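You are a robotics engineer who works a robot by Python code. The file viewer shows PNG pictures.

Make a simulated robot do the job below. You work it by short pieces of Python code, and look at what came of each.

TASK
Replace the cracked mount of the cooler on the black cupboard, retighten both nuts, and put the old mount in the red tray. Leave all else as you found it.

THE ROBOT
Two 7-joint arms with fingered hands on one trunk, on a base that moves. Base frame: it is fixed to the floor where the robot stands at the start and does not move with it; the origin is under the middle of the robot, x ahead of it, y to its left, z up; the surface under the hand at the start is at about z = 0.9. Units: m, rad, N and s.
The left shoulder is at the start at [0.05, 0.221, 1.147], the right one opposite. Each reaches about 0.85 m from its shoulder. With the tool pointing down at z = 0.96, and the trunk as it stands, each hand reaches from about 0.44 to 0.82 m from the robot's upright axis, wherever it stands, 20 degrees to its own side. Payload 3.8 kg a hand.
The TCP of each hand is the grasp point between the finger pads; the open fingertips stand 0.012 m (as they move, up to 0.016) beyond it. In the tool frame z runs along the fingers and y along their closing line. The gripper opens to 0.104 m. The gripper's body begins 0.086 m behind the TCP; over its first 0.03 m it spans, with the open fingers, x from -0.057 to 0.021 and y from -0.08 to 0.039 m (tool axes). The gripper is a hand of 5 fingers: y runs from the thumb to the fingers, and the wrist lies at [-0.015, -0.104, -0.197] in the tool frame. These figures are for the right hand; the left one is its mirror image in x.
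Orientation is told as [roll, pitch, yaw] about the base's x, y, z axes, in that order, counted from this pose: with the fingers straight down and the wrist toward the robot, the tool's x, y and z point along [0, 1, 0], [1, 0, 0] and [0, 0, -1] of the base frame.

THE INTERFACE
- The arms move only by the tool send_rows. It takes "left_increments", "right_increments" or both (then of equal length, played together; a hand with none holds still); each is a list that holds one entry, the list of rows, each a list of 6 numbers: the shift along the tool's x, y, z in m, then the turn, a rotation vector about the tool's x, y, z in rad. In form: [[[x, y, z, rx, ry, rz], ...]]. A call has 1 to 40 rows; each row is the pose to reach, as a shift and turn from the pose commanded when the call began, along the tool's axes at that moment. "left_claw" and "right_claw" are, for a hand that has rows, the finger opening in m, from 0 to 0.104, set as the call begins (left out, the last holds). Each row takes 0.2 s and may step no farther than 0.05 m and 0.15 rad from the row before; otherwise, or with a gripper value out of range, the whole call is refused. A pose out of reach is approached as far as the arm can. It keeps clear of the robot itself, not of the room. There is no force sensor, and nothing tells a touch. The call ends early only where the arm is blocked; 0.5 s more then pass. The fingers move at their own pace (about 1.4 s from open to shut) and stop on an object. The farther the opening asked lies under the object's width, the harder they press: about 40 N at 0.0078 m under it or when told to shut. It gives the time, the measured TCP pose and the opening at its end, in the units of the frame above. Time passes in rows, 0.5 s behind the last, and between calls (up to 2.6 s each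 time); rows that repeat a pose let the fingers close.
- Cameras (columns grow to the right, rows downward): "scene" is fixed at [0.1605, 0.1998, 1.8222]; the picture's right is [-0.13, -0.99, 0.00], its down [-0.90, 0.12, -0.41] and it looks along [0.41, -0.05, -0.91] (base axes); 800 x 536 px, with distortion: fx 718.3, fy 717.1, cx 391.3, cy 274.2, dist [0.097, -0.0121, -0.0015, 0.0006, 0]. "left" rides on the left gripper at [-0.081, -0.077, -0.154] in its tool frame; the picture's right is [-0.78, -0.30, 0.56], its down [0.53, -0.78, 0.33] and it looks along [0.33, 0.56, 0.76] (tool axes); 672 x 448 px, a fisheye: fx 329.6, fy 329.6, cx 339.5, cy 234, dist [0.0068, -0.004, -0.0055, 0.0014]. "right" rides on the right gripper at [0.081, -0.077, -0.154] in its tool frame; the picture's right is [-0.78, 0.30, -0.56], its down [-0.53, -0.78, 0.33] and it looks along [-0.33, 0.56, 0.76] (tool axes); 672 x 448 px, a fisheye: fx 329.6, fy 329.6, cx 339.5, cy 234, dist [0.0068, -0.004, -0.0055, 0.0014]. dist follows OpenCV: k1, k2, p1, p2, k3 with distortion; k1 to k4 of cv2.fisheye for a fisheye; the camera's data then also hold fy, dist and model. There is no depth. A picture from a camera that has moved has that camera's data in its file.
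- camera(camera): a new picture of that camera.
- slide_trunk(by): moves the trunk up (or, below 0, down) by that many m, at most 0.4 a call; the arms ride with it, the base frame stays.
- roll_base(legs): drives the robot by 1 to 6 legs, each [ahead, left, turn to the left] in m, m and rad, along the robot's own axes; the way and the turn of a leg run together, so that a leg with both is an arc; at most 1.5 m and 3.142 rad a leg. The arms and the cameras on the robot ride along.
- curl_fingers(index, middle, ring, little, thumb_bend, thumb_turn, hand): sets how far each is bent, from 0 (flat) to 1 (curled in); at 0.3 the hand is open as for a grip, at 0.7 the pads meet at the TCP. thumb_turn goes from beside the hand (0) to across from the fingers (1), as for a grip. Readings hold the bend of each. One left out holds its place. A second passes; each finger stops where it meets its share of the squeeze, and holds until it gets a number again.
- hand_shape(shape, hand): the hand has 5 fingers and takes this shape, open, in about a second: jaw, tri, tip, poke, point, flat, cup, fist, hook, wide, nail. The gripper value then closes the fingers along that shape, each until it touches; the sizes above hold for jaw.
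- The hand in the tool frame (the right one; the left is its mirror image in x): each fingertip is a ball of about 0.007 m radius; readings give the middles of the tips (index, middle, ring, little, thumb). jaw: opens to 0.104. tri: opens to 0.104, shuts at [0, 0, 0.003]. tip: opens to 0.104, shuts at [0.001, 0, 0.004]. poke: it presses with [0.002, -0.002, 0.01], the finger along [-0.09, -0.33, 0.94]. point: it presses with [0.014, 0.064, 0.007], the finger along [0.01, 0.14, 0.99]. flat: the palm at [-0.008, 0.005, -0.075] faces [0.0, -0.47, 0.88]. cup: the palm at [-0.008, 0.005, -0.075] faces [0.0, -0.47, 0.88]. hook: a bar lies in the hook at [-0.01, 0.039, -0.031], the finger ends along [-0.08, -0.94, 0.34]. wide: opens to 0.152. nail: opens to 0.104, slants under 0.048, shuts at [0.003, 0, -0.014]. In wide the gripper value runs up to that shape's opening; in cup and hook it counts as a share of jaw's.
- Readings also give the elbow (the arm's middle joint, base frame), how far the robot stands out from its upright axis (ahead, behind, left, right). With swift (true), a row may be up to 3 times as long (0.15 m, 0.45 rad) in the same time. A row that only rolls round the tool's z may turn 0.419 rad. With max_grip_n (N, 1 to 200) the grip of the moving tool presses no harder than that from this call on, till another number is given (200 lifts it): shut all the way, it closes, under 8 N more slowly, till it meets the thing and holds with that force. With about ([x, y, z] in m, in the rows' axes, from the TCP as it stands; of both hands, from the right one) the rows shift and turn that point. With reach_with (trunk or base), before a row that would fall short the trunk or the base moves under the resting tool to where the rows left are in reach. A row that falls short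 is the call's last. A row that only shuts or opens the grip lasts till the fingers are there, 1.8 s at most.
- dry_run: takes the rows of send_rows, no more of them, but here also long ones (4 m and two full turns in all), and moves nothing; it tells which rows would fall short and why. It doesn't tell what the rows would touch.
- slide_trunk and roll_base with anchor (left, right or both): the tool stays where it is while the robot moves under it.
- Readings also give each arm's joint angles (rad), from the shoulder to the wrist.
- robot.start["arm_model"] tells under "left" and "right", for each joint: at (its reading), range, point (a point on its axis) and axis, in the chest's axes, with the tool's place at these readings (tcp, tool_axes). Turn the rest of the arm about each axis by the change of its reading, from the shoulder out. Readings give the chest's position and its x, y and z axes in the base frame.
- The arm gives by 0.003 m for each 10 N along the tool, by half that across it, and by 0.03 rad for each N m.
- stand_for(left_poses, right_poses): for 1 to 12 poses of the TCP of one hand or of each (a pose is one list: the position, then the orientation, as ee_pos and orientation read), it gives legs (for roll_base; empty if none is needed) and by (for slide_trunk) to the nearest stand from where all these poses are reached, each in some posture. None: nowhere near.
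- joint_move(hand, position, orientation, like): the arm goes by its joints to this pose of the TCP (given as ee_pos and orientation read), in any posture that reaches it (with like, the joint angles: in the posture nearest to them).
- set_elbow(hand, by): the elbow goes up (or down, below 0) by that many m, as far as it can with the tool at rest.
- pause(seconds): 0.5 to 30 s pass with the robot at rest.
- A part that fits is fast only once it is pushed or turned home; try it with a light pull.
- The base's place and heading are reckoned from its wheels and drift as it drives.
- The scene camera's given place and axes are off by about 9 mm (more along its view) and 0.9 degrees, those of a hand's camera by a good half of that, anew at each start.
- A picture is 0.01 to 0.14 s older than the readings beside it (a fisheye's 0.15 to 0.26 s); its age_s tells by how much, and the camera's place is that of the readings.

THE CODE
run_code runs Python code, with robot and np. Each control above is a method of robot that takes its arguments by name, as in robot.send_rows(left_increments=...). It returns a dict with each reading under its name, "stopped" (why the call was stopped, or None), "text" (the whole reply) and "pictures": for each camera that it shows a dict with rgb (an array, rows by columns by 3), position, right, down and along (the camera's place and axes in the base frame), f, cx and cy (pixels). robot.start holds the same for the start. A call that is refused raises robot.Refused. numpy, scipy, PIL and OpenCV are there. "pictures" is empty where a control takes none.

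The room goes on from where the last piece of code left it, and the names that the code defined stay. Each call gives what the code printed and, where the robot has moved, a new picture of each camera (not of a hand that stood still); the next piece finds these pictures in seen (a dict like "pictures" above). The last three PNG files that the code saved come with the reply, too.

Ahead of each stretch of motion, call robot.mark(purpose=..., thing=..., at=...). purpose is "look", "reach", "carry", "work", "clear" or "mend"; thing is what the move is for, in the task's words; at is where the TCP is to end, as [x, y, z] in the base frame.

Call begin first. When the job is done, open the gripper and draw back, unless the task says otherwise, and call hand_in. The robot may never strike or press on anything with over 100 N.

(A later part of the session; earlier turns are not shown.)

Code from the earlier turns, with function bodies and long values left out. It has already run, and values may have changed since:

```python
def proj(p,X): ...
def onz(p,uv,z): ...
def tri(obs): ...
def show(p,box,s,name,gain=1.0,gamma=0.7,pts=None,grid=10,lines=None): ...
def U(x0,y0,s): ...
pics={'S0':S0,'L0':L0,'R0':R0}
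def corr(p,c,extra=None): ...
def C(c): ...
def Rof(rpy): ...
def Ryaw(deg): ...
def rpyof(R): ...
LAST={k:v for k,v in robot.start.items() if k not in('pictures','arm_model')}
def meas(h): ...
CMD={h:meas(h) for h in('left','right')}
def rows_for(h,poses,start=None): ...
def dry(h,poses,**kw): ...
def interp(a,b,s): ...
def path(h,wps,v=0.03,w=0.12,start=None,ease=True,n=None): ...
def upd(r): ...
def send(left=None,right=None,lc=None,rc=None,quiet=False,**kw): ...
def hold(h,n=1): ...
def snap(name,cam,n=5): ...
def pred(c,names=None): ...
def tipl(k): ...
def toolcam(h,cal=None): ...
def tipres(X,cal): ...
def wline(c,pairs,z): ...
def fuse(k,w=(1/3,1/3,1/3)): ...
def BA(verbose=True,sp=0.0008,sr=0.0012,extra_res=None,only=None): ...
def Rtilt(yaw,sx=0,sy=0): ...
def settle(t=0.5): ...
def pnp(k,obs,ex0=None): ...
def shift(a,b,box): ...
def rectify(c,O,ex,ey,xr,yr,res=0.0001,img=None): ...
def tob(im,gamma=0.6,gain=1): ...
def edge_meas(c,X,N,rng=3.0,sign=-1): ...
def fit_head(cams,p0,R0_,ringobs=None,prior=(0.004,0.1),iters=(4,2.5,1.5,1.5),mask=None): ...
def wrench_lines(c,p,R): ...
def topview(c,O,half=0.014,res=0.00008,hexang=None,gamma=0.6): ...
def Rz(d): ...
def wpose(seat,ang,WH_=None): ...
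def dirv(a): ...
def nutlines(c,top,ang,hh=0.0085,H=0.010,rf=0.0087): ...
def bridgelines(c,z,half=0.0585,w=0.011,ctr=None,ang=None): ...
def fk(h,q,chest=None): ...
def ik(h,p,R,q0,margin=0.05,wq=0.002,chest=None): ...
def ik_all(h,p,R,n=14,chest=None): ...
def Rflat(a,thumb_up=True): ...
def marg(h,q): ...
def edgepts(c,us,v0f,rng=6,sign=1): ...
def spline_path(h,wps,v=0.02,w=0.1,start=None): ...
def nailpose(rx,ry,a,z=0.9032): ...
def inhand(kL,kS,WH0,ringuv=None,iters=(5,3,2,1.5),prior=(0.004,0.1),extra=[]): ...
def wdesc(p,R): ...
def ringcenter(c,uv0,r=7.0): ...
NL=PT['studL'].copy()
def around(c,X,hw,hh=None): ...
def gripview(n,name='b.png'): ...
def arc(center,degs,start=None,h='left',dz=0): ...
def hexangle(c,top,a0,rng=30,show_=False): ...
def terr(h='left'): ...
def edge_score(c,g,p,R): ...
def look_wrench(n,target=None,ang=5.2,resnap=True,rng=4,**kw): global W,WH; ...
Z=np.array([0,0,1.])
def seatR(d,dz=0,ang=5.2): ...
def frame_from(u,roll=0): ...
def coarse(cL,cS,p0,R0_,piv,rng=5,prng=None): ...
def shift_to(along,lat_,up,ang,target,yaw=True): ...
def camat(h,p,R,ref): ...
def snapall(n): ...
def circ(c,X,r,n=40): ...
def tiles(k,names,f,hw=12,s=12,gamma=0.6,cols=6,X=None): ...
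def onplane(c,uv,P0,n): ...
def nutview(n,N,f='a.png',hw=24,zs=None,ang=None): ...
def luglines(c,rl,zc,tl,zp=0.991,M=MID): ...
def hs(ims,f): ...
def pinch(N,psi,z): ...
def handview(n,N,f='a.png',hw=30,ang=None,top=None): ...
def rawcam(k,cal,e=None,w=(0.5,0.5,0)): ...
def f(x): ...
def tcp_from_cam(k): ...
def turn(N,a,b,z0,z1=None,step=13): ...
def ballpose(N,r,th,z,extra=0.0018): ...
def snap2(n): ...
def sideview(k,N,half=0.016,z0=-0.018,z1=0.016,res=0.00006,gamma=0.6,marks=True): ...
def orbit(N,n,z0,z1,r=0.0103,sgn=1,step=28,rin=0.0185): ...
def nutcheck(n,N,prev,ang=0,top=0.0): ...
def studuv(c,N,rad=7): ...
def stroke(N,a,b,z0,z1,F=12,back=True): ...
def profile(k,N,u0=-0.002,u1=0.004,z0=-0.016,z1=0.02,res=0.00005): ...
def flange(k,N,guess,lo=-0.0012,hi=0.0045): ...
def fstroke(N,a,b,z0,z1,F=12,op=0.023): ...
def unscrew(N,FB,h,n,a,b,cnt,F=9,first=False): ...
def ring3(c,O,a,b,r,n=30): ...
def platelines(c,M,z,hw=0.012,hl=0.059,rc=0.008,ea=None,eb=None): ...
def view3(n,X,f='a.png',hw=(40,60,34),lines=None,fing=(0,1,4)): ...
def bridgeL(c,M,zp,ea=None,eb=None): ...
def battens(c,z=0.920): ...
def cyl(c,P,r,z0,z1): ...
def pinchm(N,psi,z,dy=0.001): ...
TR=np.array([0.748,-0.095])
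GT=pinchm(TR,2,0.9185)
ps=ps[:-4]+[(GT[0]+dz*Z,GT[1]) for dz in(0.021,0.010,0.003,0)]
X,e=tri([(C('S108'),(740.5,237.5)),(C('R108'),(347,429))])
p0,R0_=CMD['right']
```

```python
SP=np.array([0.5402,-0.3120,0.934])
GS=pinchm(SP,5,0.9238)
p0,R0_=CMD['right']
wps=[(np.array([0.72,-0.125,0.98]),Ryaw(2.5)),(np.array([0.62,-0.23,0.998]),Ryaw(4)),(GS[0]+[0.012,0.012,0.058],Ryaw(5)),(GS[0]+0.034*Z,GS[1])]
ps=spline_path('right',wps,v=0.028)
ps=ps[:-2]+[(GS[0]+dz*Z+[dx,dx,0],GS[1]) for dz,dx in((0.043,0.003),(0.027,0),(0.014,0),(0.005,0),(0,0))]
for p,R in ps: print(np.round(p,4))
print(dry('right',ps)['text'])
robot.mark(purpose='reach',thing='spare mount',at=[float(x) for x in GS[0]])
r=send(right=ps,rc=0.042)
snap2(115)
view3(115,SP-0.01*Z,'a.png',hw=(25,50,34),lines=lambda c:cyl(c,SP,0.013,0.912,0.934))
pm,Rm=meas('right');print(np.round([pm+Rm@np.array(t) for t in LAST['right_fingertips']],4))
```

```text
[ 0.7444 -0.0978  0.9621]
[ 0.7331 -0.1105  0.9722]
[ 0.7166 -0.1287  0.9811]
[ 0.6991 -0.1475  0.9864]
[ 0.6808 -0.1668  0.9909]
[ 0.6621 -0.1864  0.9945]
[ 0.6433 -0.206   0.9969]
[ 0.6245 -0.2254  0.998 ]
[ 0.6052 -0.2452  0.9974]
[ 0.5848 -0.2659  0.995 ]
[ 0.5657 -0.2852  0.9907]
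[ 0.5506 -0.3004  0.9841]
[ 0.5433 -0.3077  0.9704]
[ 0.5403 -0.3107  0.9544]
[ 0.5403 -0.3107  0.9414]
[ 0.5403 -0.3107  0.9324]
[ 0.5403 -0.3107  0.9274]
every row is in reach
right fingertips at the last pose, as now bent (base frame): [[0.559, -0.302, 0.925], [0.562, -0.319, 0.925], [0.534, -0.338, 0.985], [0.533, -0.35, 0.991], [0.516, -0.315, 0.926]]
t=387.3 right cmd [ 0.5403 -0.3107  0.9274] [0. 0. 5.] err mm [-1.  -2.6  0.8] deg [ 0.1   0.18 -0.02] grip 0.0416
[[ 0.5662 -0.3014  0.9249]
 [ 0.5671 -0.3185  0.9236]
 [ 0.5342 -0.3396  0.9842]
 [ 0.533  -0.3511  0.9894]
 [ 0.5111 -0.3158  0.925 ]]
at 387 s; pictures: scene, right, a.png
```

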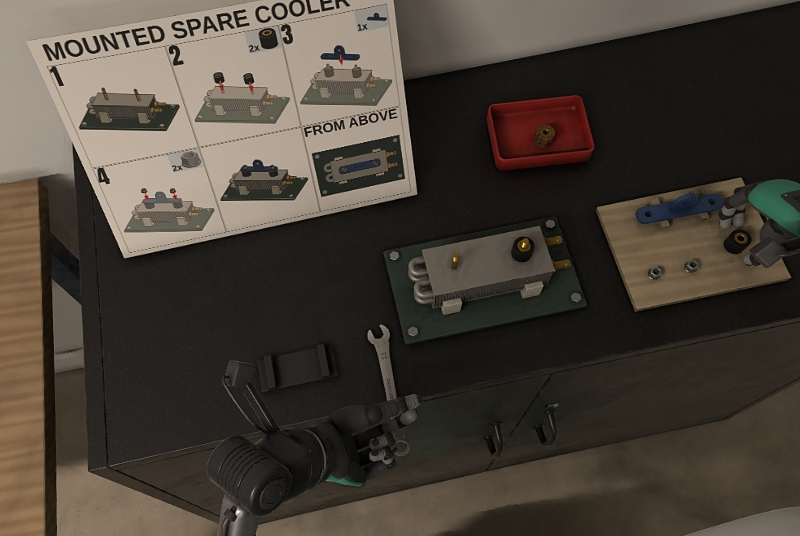

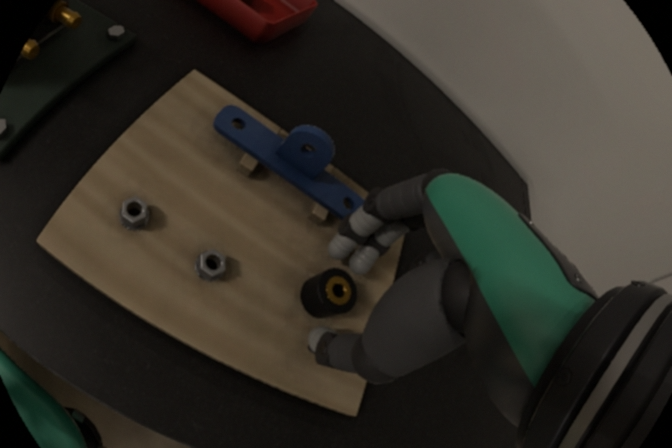

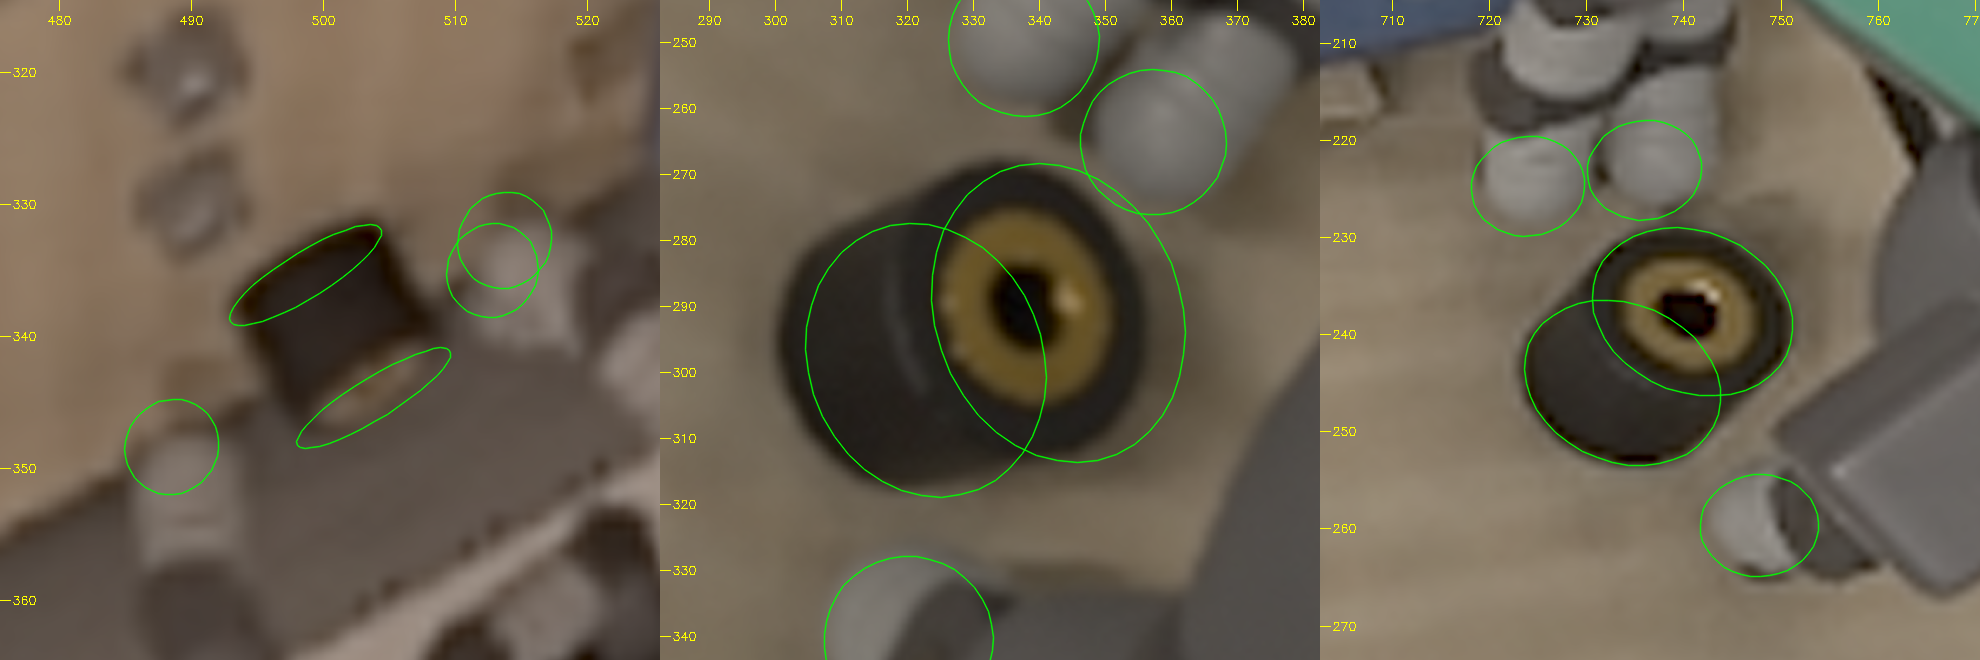

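```python
from scipy.optimize import least_squares
from scipy.ndimage import map_coordinates, gaussian_filter
def gray(c): 
    im=c['f32'] if 'f32' in c else c['rgb'].astype(float); return im
def radial_edges(c,cen,r0,r1,angs,fn,sign):
    im=gaussian_filter(fn(gray(c)),0.5);out=[]
    for a in angs:
        rr=np.arange(r0,r1,0.1);d=np.array([np.cos(np.radians(a)),np.sin(np.radians(a))])
        v=map_coordinates(im,[cen[1]+rr*d[1],cen[0]+rr*d[0]],order=3,prefilter=True)
        g=np.gradient(v)*sign;i=np.argmax(g);out.append(np.array(cen)+rr[i]*d)
    return np.array(out)
from scipy.spatial import ConvexHull
def sil(c,P,r,H,ax=Z):
    t=np.linspace(0,2*np.pi,120,endpoint=False);ax=ax/np.linalg.norm(ax);e1=np.cross(ax,[0,1,0]);e1/=np.linalg.norm(e1);e2=np.cross(ax,e1)
    ring=r*(np.outer(np.cos(t),e1)+np.outer(np.sin(t),e2))
    uv=proj(c,np.r_[P+ring,P+ring+H*ax]);h=ConvexHull(uv);return uv[h.vertices],h.equations
def ringpts(P,r,ax=Z,n=120):
    t=np.linspace(0,2*np.pi,n,endpoint=False);ax=ax/np.linalg.norm(ax);e1=np.cross(ax,[0,1,0]);e1/=np.linalg.norm(e1);e2=np.cross(ax,e1)
    return P+r*(np.outer(np.cos(t),e1)+np.outer(np.sin(t),e2))
def dpoly(uv,pts):
    h=ConvexHull(uv);return (pts@h.equations[:,:2].T+h.equations[:,2]).max(1)
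c=C('R115')
E1=radial_edges(c,(328,292),17,34,np.arange(0,360,10),lambda im:im.mean(2),1)
E2=radial_edges(c,(337.5,290),9,19,np.arange(0,360,15),lambda im:im[...,0]-im[...,2]*0.5,-1)
def res(x,r=0.013):
    P=x[:3];H=x[3]
    return np.r_[dpoly(sil(c,P,r,H)[0],E1),dpoly(proj(c,ringpts(P+H*Z,x[4])),E2)]
for r_ in(0.0125,0.013):
    s=least_squares(res,[0.54,-0.31,0.912,0.022,0.008],x_scale=1e-3,loss='soft_l1',f_scale=0.3,args=(r_,),diff_step=1e-5);print(r_,np.round(s.x,4),np.round(np.std(s.fun),2))
show(c,(290,255,370,330),10,'a.png',pts=np.r_[E1,E2],lines=[sil(c,s.x[:3],0.013,s.x[3])[0]])
print(pics['R115']['meas'][0],c['position'])
```

```text
0.0125 [ 0.5362 -0.3068  0.9178  0.0203  0.008 ] 0.25
0.013 [ 0.5394 -0.3095  0.9112  0.0211  0.0083] 0.25
[ 0.5393 -0.3133  0.9282] [ 0.4551635  -0.24078909  1.08244574]
at 387 s; pictures: a.png
```

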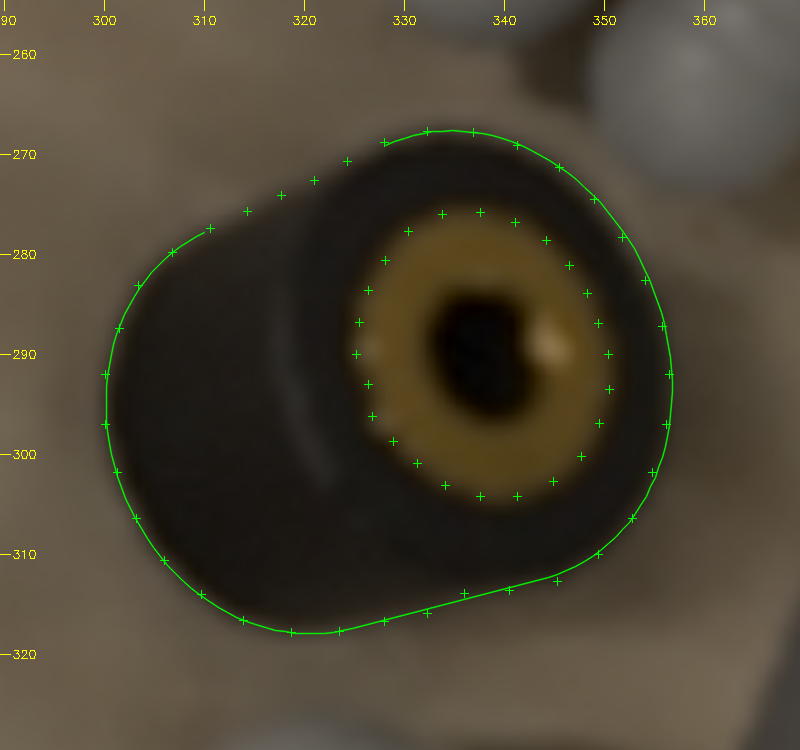

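```python
GS2=(GS[0]+[-0.0003,0.0028,-0.001],GS[1])
r=send(right=[GS2,GS2,GS2,GS2,GS2],rc=0.0,max_grip_n=12)
print(np.round(np.array(LAST['right_fingertips']),4))
snap2(116)
view3(116,SP-0.01*Z,'a.png',hw=(25,50,34),lines=lambda c:cyl(c,[0.5394,-0.3095],0.013,0.9112,0.9325))
```

```text
t=388.8 right cmd [ 0.54   -0.3079  0.9264] [0. 0. 5.] err mm [-1.2 -1.6  0.5] deg [ 0.1   0.18 -0.02] grip 0.0215
[[ 0.0093  0.0144  0.0035]
 [-0.0088  0.0156  0.0041]
 [-0.0261 -0.007  -0.0567]
 [-0.0347 -0.0078 -0.0628]
 [-0.0005 -0.0205  0.0024]]
at 389 s; pictures: scene, right, a.png
```

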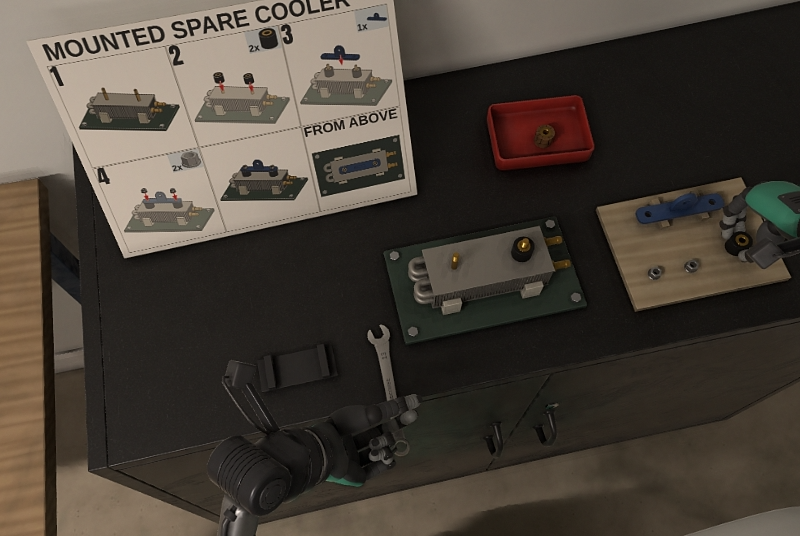

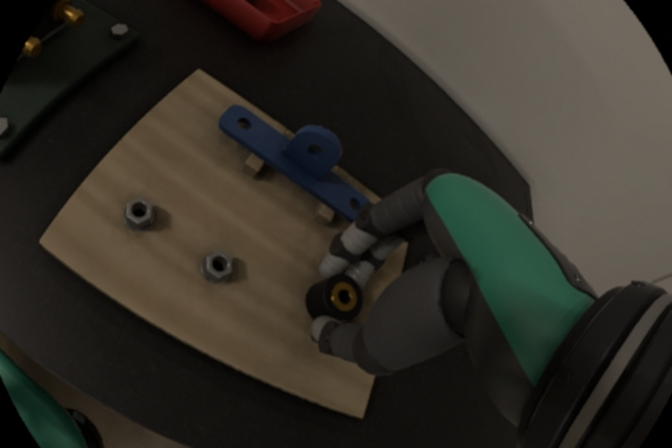

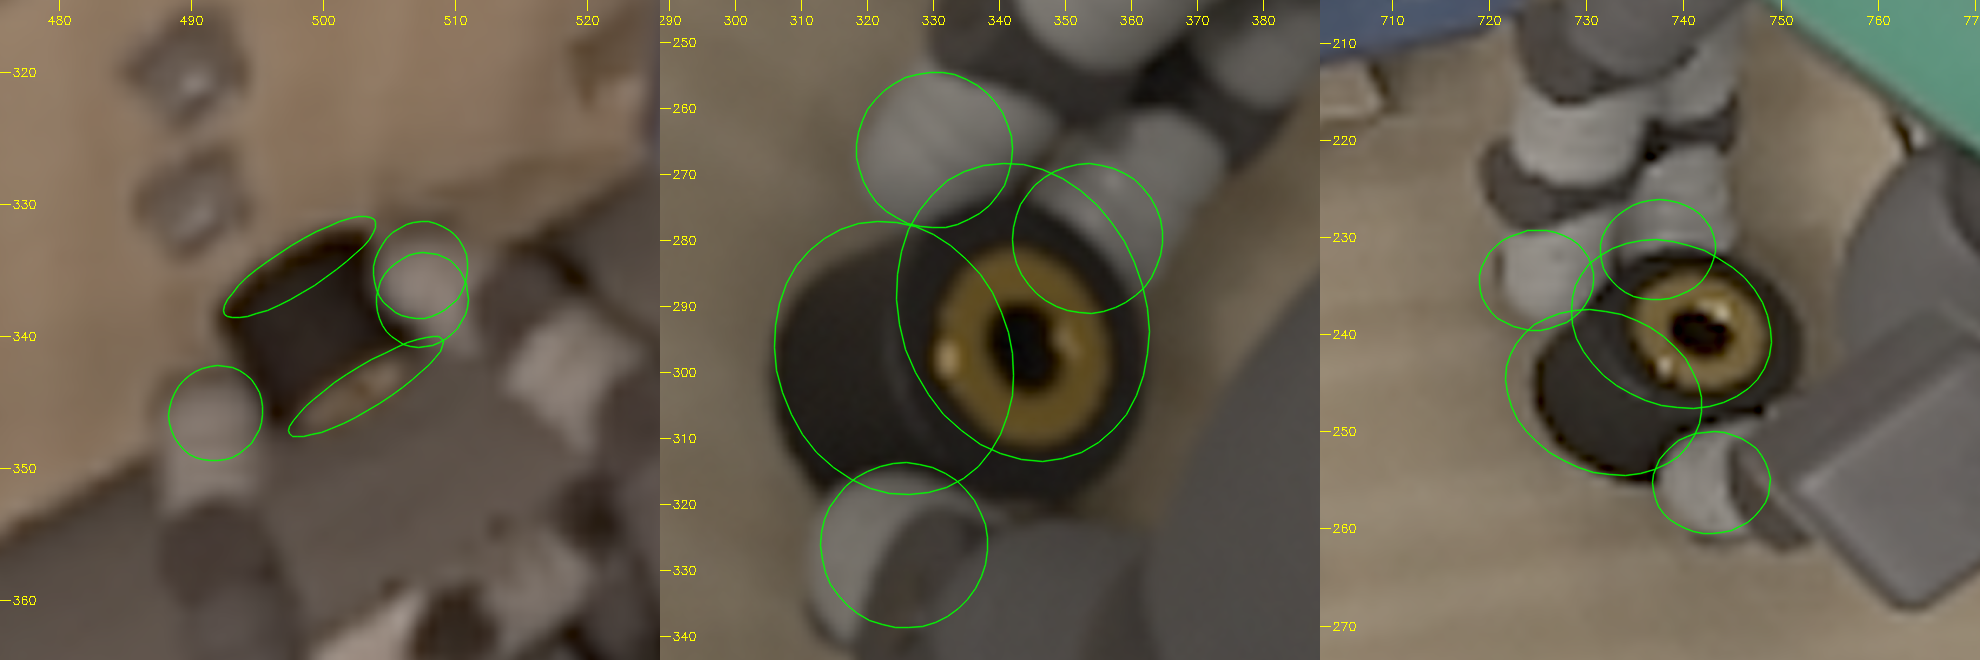

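```python
p0,R0_=CMD['right']
GH=pinchm(NL,5,1.0185,dy=-0.002)
wps=[(p0+[0,0.003,0.04],R0_),(np.array([0.538,-0.23,1.02]),R0_),(np.array([0.536,-0.08,1.045]),R0_),(GH[0]+[0,-0.04,0.022],R0_),(GH[0]+[0,-0.006,0.008],R0_),GH]
ps=spline_path('right',wps,v=0.028)
for p,R in ps: print(np.round(p,4))
robot.mark(purpose='carry',thing='spare mount onto the left stud',at=[float(x) for x in pinchm(NL,5,0.975,dy=-0.002)[0]])
r=send(right=ps);settle(0.5)
print(np.round(np.array(LAST['right_fingertips']),4))
snap2(117)
view3(117,NL+0.008*Z,'a.png',hw=(30,40,34),lines=lambda c:cyl(c,NL,0.013,1.0068,1.028)+cyl(c,NL,0.004,0.9632,1.0008))
```

```text
[ 0.54   -0.3078  0.9335]
[ 0.54   -0.3065  0.9535]
[ 0.5399 -0.3016  0.9753]
[ 0.5394 -0.2833  0.994 ]
[ 0.5386 -0.2568  1.0095]
[ 0.538  -0.2304  1.0199]
[ 0.5375 -0.206   1.0268]
[ 0.5371 -0.1802  1.033 ]
[ 0.5366 -0.1536  1.0382]
[ 0.5363 -0.1265  1.0421]
[ 0.5361 -0.0994  1.0445]
[ 0.536  -0.0727  1.045 ]
[ 0.536  -0.0458  1.0449]
[ 0.536  -0.0188  1.0448]
[0.5361 0.008  1.0446]
[0.5361 0.0341 1.0442]
[0.5361 0.0601 1.0382]
[0.5361 0.0754 1.0276]
[0.5361 0.079  1.0221]
t=393.1 right cmd [0.5361 0.079  1.0221] [0. 0. 5.] err mm [-3.  -2.8  1.2] deg [-0.01  0.17 -0.13] grip 0.0197
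[[ 0.0093  0.0144  0.0035]
 [-0.0088  0.0156  0.0041]
 [-0.0251 -0.004  -0.0647]
 [-0.0371 -0.0058 -0.0707]
 [-0.0005 -0.0205  0.0024]]
at 394 s; pictures: scene, right, a.png
```

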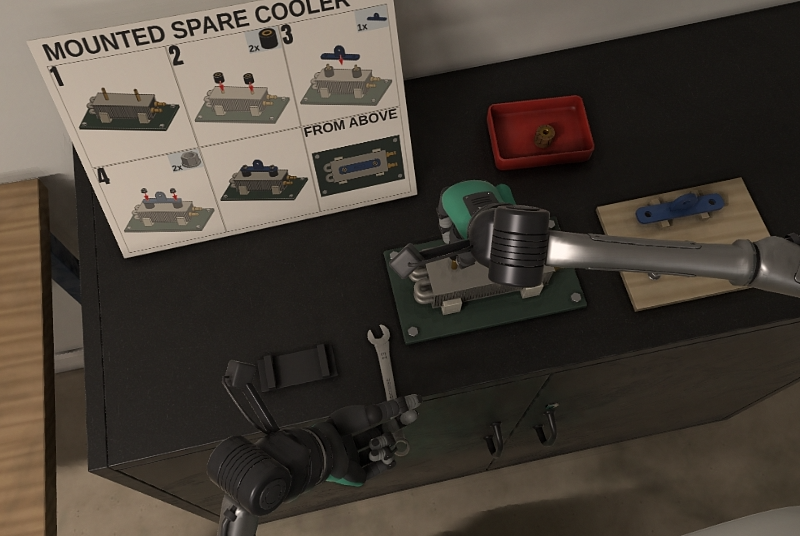

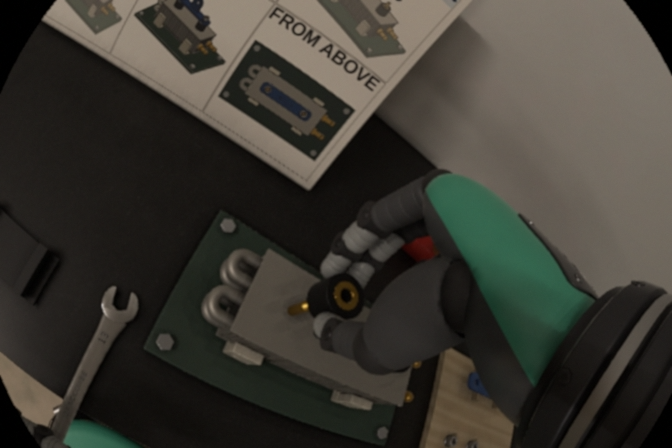

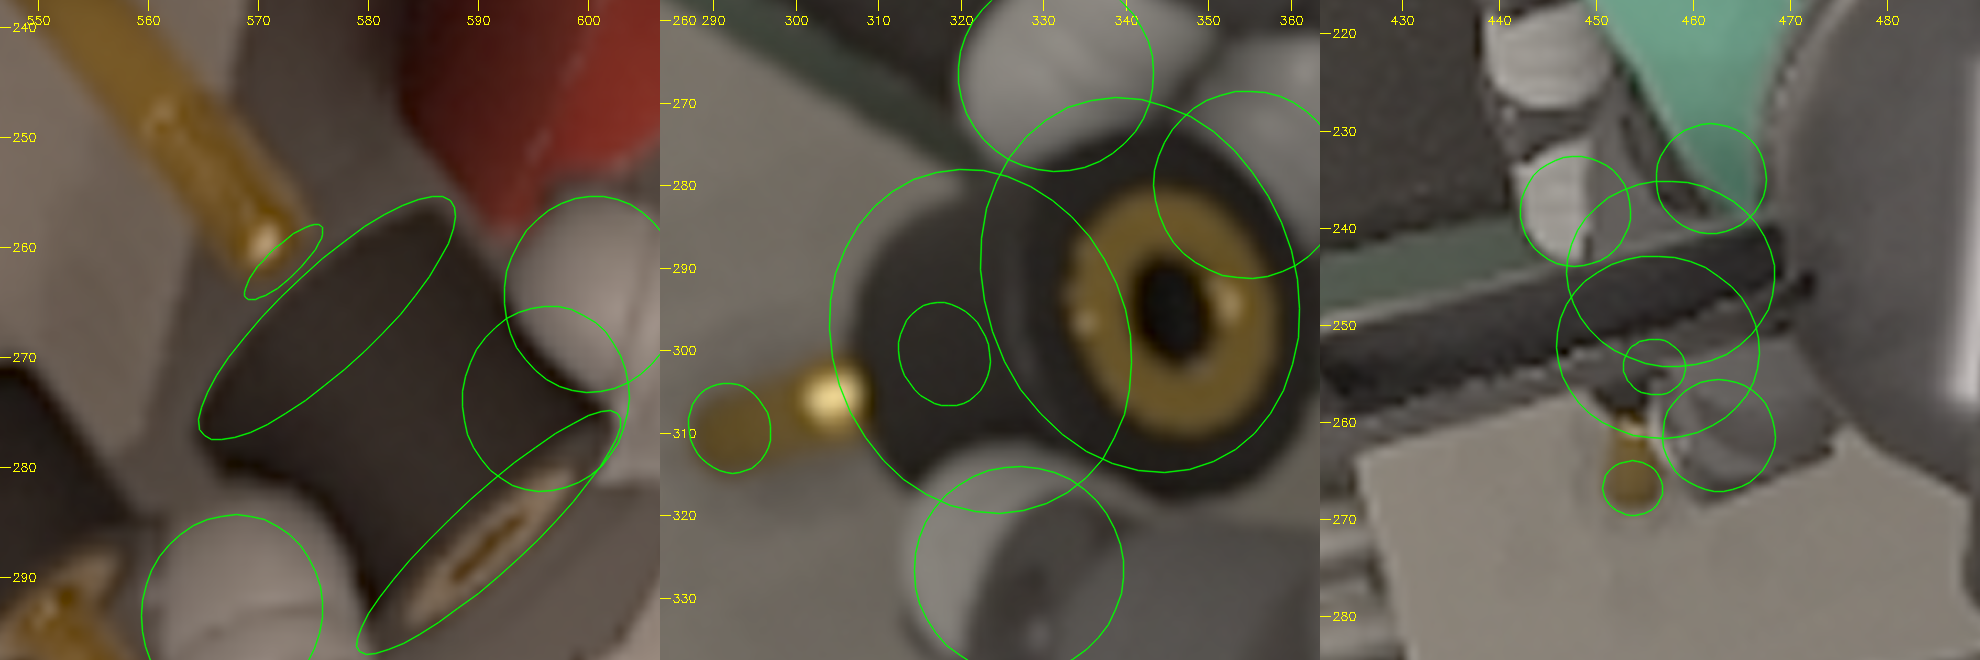

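```python
def refine(c,poly,mask,fn=lambda im:im.mean(2),sign=1,rng=2.5,step=3):
    "edge points near closed polygon poly (outward normal), kept where mask(u,v)"
    im=gaussian_filter(fn(gray(c)),0.5);cen=poly.mean(0)
    P_=np.r_[poly,poly[:1]];s=np.r_[0,np.cumsum(np.linalg.norm(np.diff(P_,axis=0),axis=1))]
    out=[]
    for si in np.arange(0,s[-1],step):
        f=lambda q:np.array([np.interp(q%s[-1],s,P_[:,0]),np.interp(q%s[-1],s,P_[:,1])])
        p=f(si);t=f(si+0.7)-f(si-0.7);n=np.array([t[1],-t[0]])/np.linalg.norm(t)
        if n@(p-cen)<0:n=-n
        if not mask(*p): continue
        rr=np.arange(-rng,rng,0.1);v=map_coordinates(im,[p[1]+rr*n[1],p[0]+rr*n[0]],order=3)
        g=np.gradient(v)*sign;i=np.argmax(g)
        if 0<i<len(rr)-1: out.append(p+rr[i]*n)
    return np.array(out)
def mountfit(n,x0,maskL,maskR,H=0.0212,r=0.013):
    cL,cR=C(f'L{n}'),C(f'R{n}');x=np.array(x0,float)
    br=lambda im:im[...,0]-0.5*im[...,2]
    for it in range(3):
        P=x[:3];ax=np.array([x[3],x[4],1.])
        axn=ax/np.linalg.norm(ax)
        EL=refine(cL,sil(cL,P,r,H,ax)[0],maskL,step=2);ER=refine(cR,sil(cR,P,r,H,ax)[0],maskR,rng=3)
        BR=refine(cR,proj(cR,ringpts(P+H*axn,0.0083,ax)),lambda u,v:True,br,-1,rng=3)
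        BL=refine(cL,proj(cL,ringpts(P+H*axn,0.0083,ax)),lambda u,v:True,br,-1,rng=1.5,step=2)
        def res(x):
            P=x[:3];ax=np.array([x[3],x[4],1.]);ax/=np.linalg.norm(ax)
            return np.r_[dpoly(sil(cL,P,r,H,ax)[0],EL),dpoly(sil(cR,P,r,H,ax)[0],ER),dpoly(proj(cR,ringpts(P+H*ax,0.0083,ax)),BR),0.5*dpoly(proj(cL,ringpts(P+H*ax,0.0083,ax)),BL)]
        s=least_squares(lambda d:res(x+d*[1e-3,1e-3,1e-3,0.02,0.02]),np.zeros(5),loss='soft_l1',f_scale=0.3,diff_step=None,jac='3-point');x=x+s.x*[1e-3,1e-3,1e-3,0.02,0.02]
    P=x[:3];ax=np.array([x[3],x[4],1.]);ax/=np.linalg.norm(ax)
    ims=[]
    for c,E,hw in((cL,np.r_[EL,BL],34),(cR,np.r_[ER,BR],45)):
        S=sil(c,P,r,H,ax)[0]
        ims.append(show(c,around(c,P,hw),420/hw,None,gamma=0.55,pts=E,lines=[np.r_[S,S[:1]]]+cyl(c,NL,0.004,0.9632,1.0008)))
    hs(ims,'a.png');print('bottom',np.round(P,4),'tilt deg',np.round(np.degrees(ax[:2]),1),'rms',np.round(np.std(s.fun),2),'bottom-NL mm',np.round((P-NL)*1000,1))
    return x
mL=lambda u,v: not(np.hypot(u-568,v-292)<13 or np.hypot(u-600,v-264)<11 or np.hypot(u-571,v-260)<7 or (u>585 and v>283))
mR=lambda u,v: not(np.hypot(u-325,v-326)<17 or np.hypot(u-304,v-306)<7 or (315<u<325 and v<285))
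xm=mountfit(117,[0.5328,0.0752,1.007,0,0],mL,mR)
```

```text
bottom [0.5326 0.0753 1.0067] tilt deg [ 0.1 -2. ] rms 0.46 bottom-NL mm [-0.4 -2.1  5.9]
at 394 s; pictures: a.png
```

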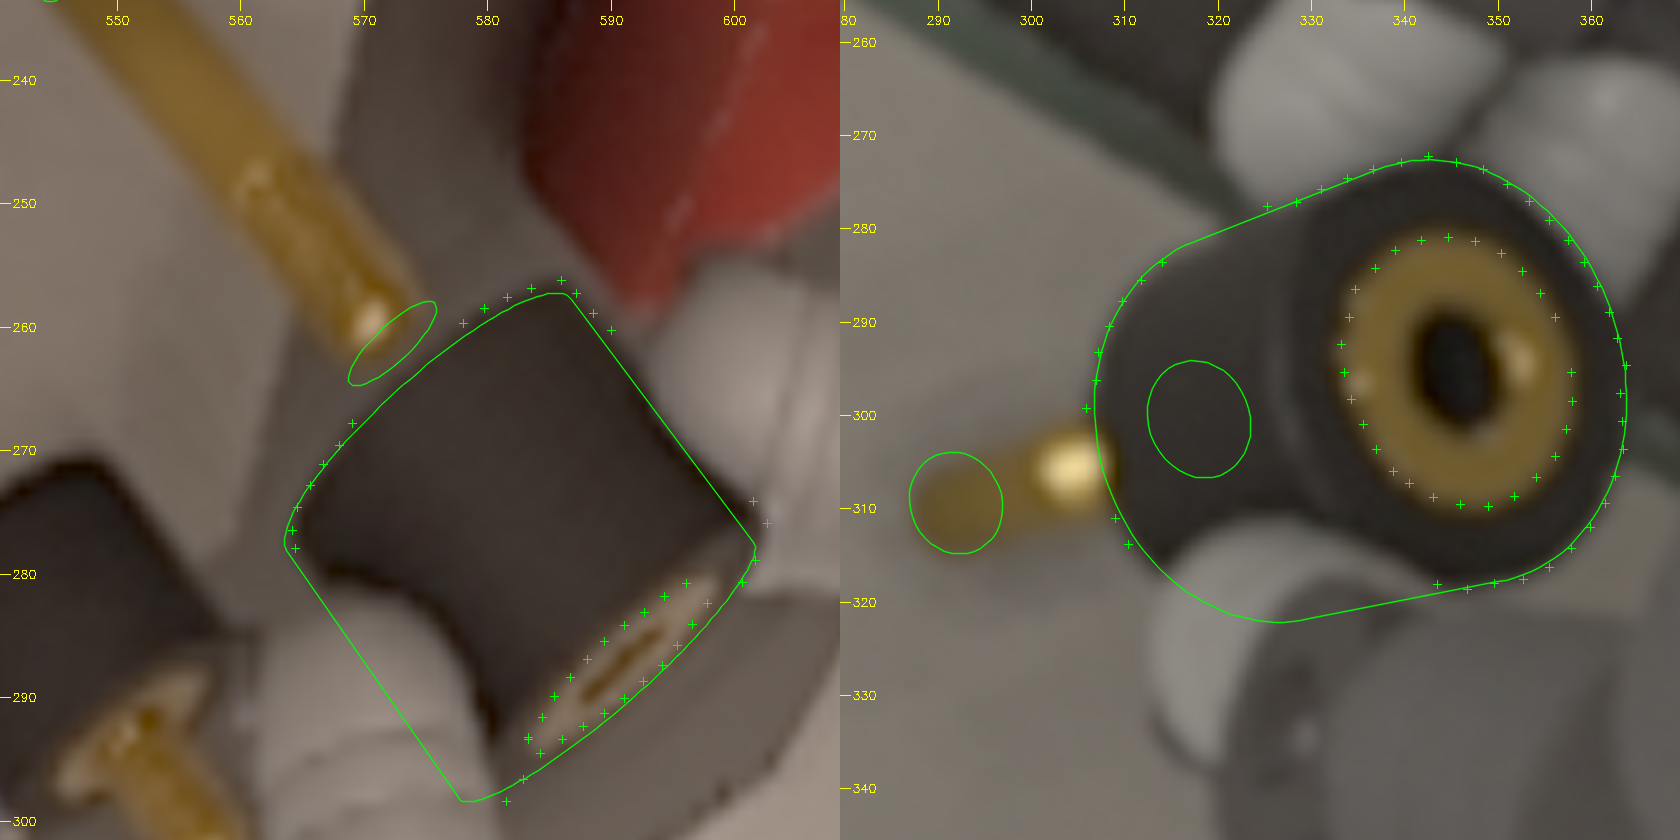

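```python
p0,R0_=CMD['right']
d=np.array([0.0002,0.0019,0])
r=send(right=[(p0+d*0.7-0.001*Z,R0_),(p0+d-0.003*Z,R0_),(p0+d-0.005*Z,R0_),(p0+d-0.007*Z,R0_),(p0+d-0.009*Z,R0_),(p0+d-0.011*Z,R0_)])
print(np.round(np.array(LAST['right_fingertips']),4))
snap2(118)
view3(118,NL,'a.png',hw=(30,40,34),lines=lambda c:cyl(c,NL,0.013,0.9957,1.017)+cyl(c,NL,0.004,0.9632,1.0008))
```

```text
t=395.1 right cmd [0.5363 0.0809 1.0111] [0. 0. 5.] err mm [-1.5 -2.3  0.8] deg [ 0.1   0.18 -0.02] grip 0.0197
[[ 0.0093  0.0144  0.0035]
 [-0.0088  0.0156  0.0041]
 [-0.0251 -0.004  -0.0647]
 [-0.0371 -0.0058 -0.0707]
 [-0.0005 -0.0205  0.0024]]
at 395 s; pictures: scene, right, a.png
```

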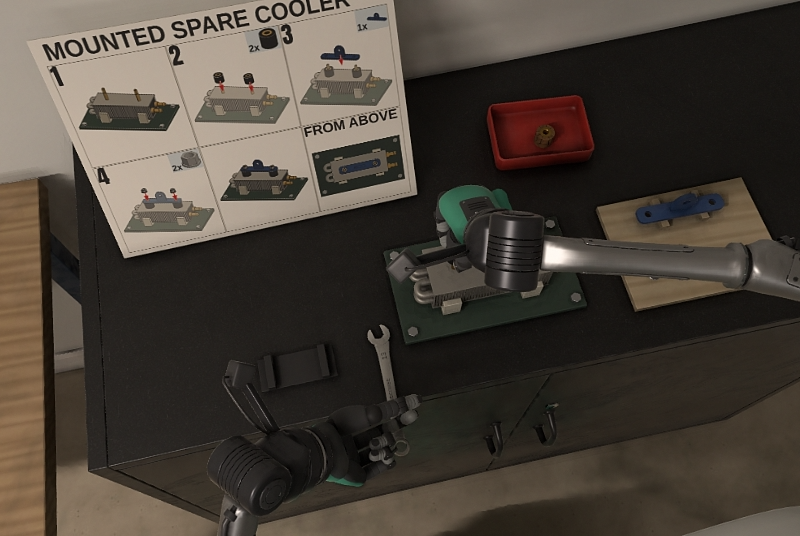

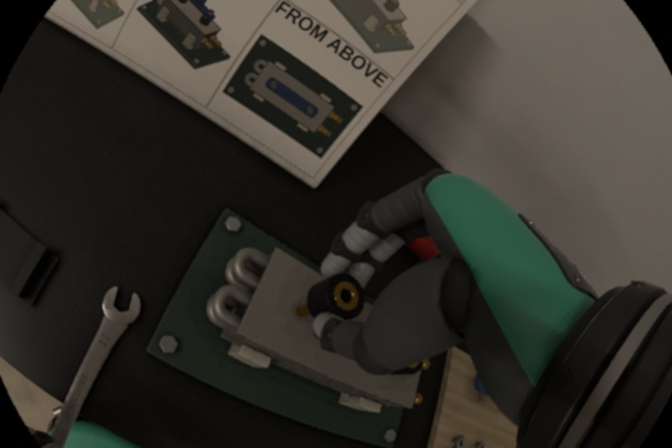

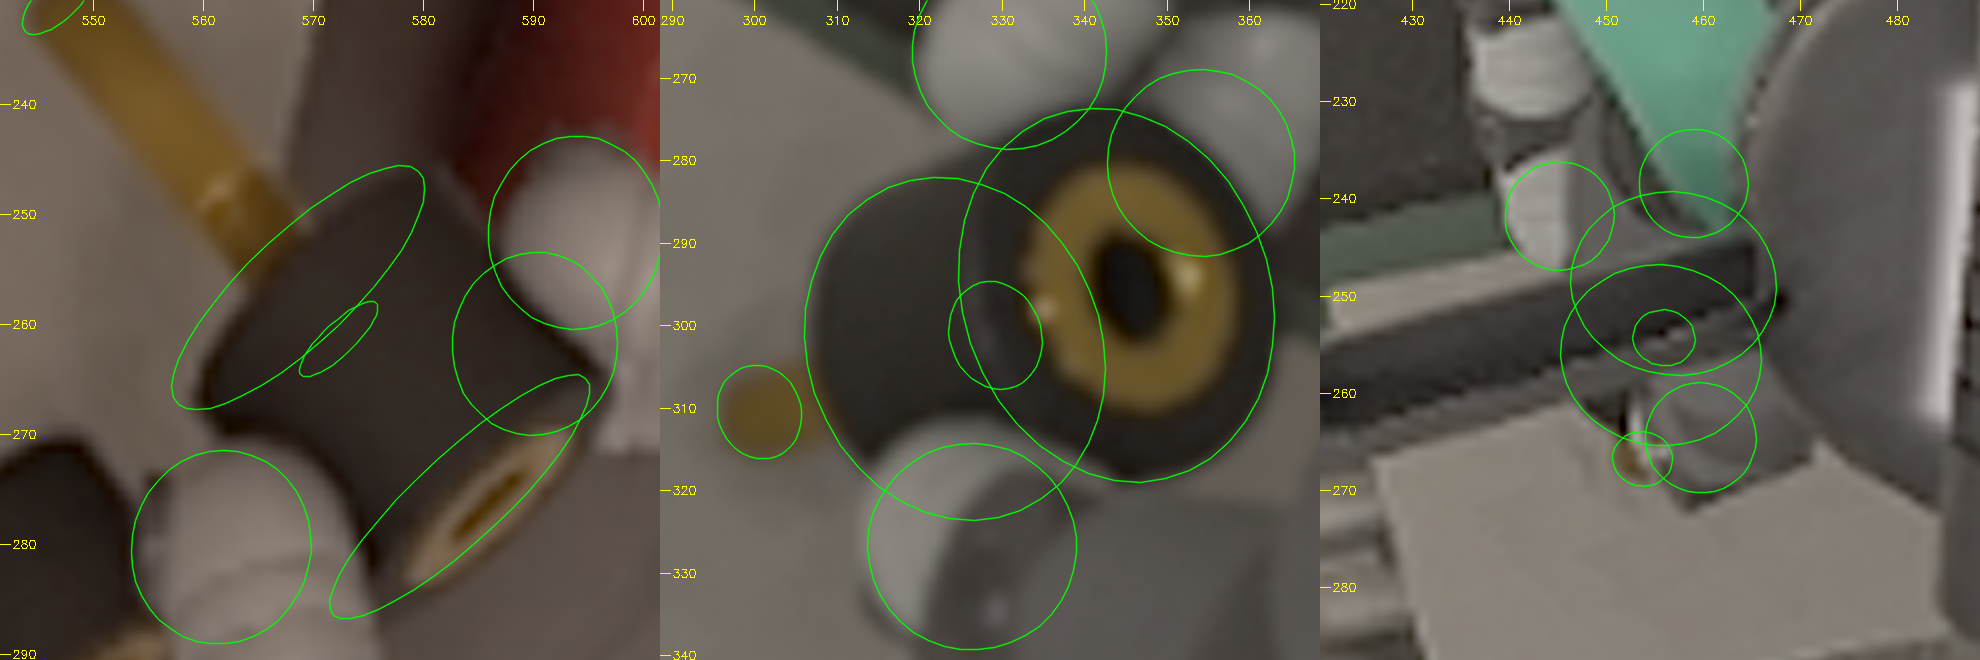

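```python
p0,R0_=CMD['right']
r=send(right=[(p0+np.array([-0.0004,0,0])*min(1,dz/0.006)-dz*Z,R0_) for dz in(0.002,0.006,0.011,0.016,0.021,0.026,0.030,0.032,0.033)])
settle(0.5)
print(np.round(np.array(LAST['right_fingertips']),4),np.round((meas('right')[0]-CMD['right'][0])*1000,1))
snap2(119)
view3(119,np.r_[NL[:2],0.975],'a.png',hw=(30,40,34),lines=lambda c:cyl(c,NL,0.013,0.9632,0.985)+cyl(c,NL,0.004,0.9632,1.0008)[1:])
```

```text
t=397.0 right cmd [0.5359 0.0809 0.9781] [0. 0. 5.] err mm [-0.5 -2.3  1.6] deg [ 0.11  0.07 -0.02] grip 0.0177
[[ 0.0097  0.0132  0.0037]
 [-0.0094  0.0155  0.0039]
 [-0.0251 -0.004  -0.0647]
 [-0.0371 -0.0058 -0.0707]
 [ 0.     -0.0196  0.0033]] [-0.6 -2.3  1.3]
at 398 s; pictures: scene, right, a.png
```

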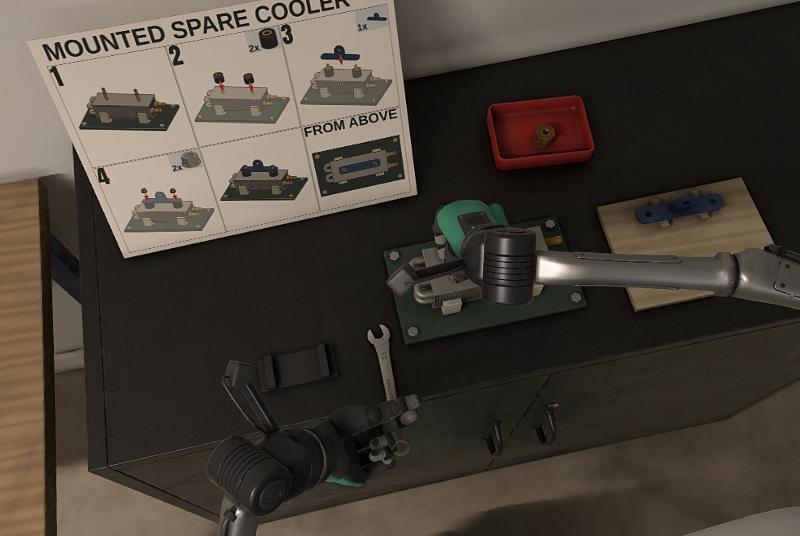

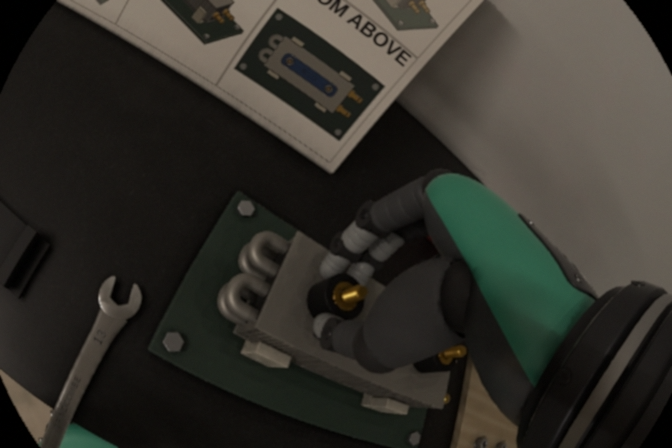

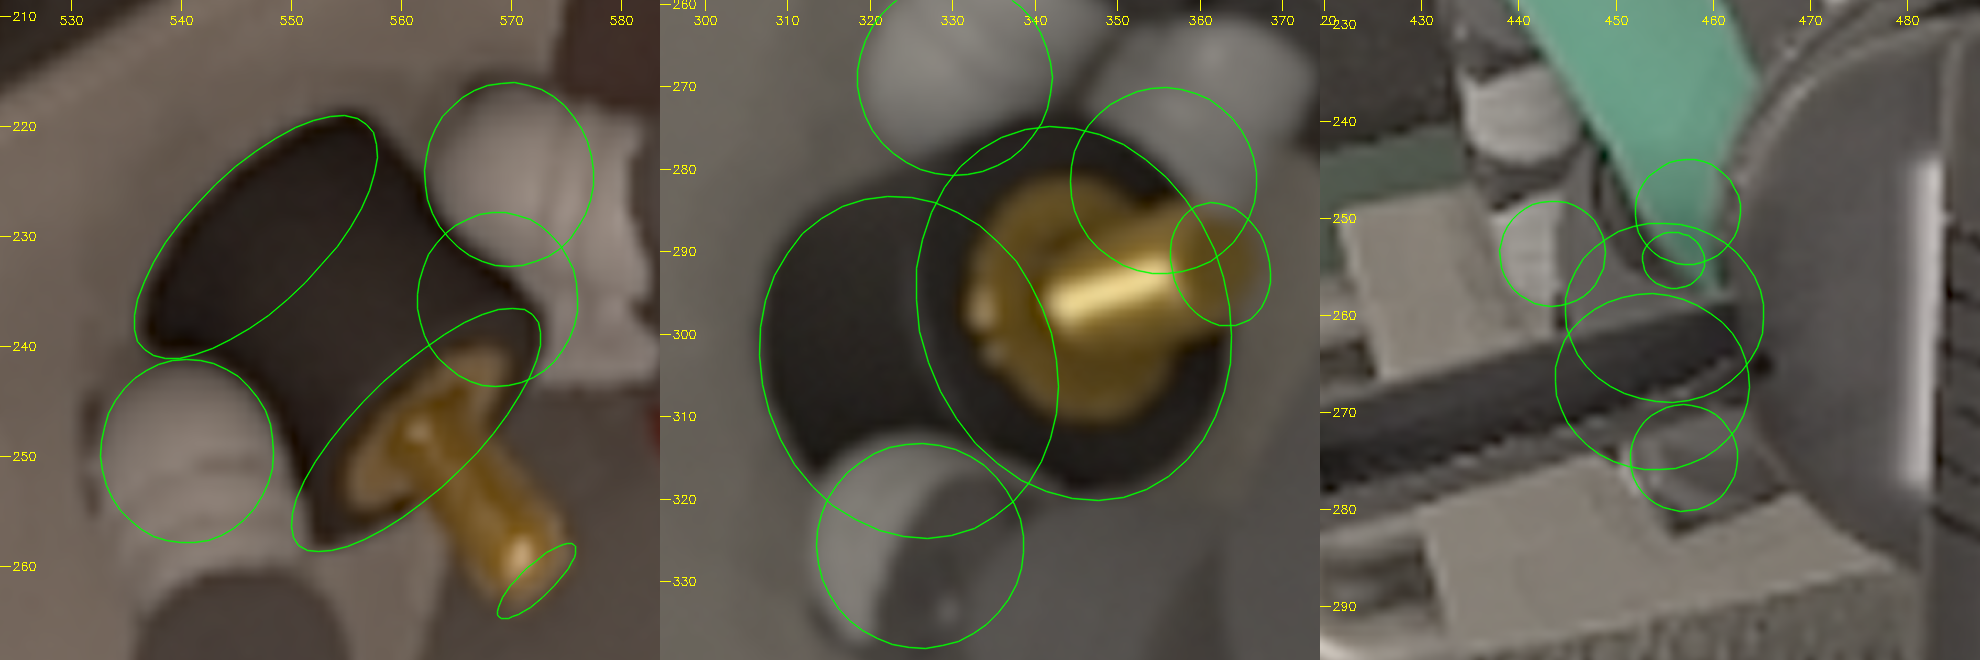

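```python
p0,R0_=CMD['right']
robot.mark(purpose='work',thing='spare mount pressed home',at=[float(x) for x in p0-0.003*Z])
r=send(right=[(p0-0.0015*Z,R0_),(p0-0.003*Z,R0_)])
print(np.round(np.array(LAST['right_fingertips']),4),np.round((meas('right')[0]-CMD['right'][0])*1000,1))
snap2(120)
view3(120,np.r_[NL[:2],0.975],'a.png',hw=(30,40,34),lines=lambda c:cyl(c,NL,0.013,0.9632,0.985)+cyl(c,NL,0.004,0.9632,1.0008)[1:])
```

```text
t=398.4 right cmd [0.5359 0.0809 0.9751] [0. 0. 5.] err mm [-0.7 -2.2  4.6] deg [ 0.13 -0.16 -0.02] grip 0.0193
[[ 0.0086  0.0146  0.0028]
 [-0.009   0.0153  0.0047]
 [-0.0251 -0.004  -0.0647]
 [-0.0371 -0.0058 -0.0707]
 [ 0.     -0.0196  0.0033]] [-0.7 -2.2  4.6]
at 398 s; pictures: scene, a.png
```

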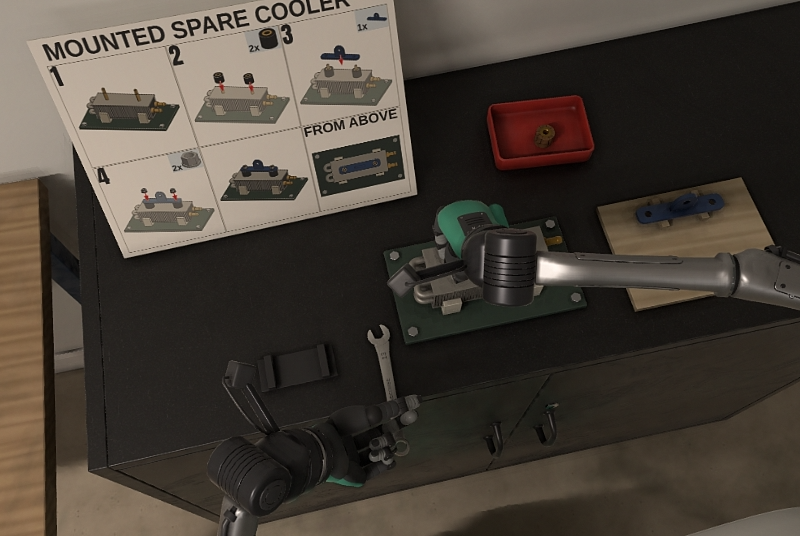

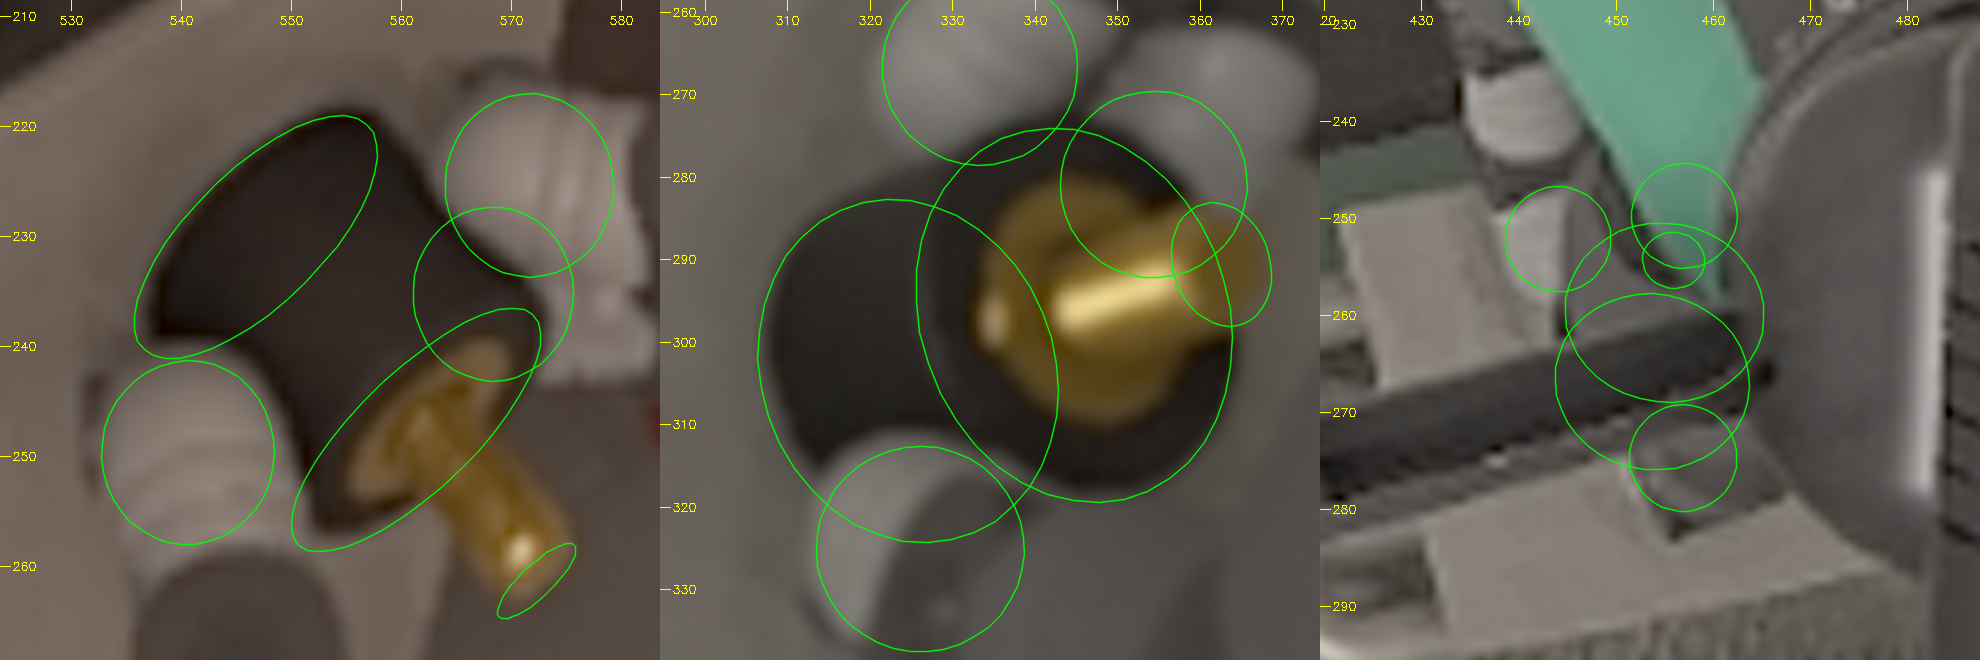

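```python
show(C('R115'),(205,90,385,235),8,'a.png',gamma=0.55)
show(C('S120'),(625,180,735,240),12,'b.png',gamma=0.55)
```

```text
at 398 s; pictures: a.png, b.png
```

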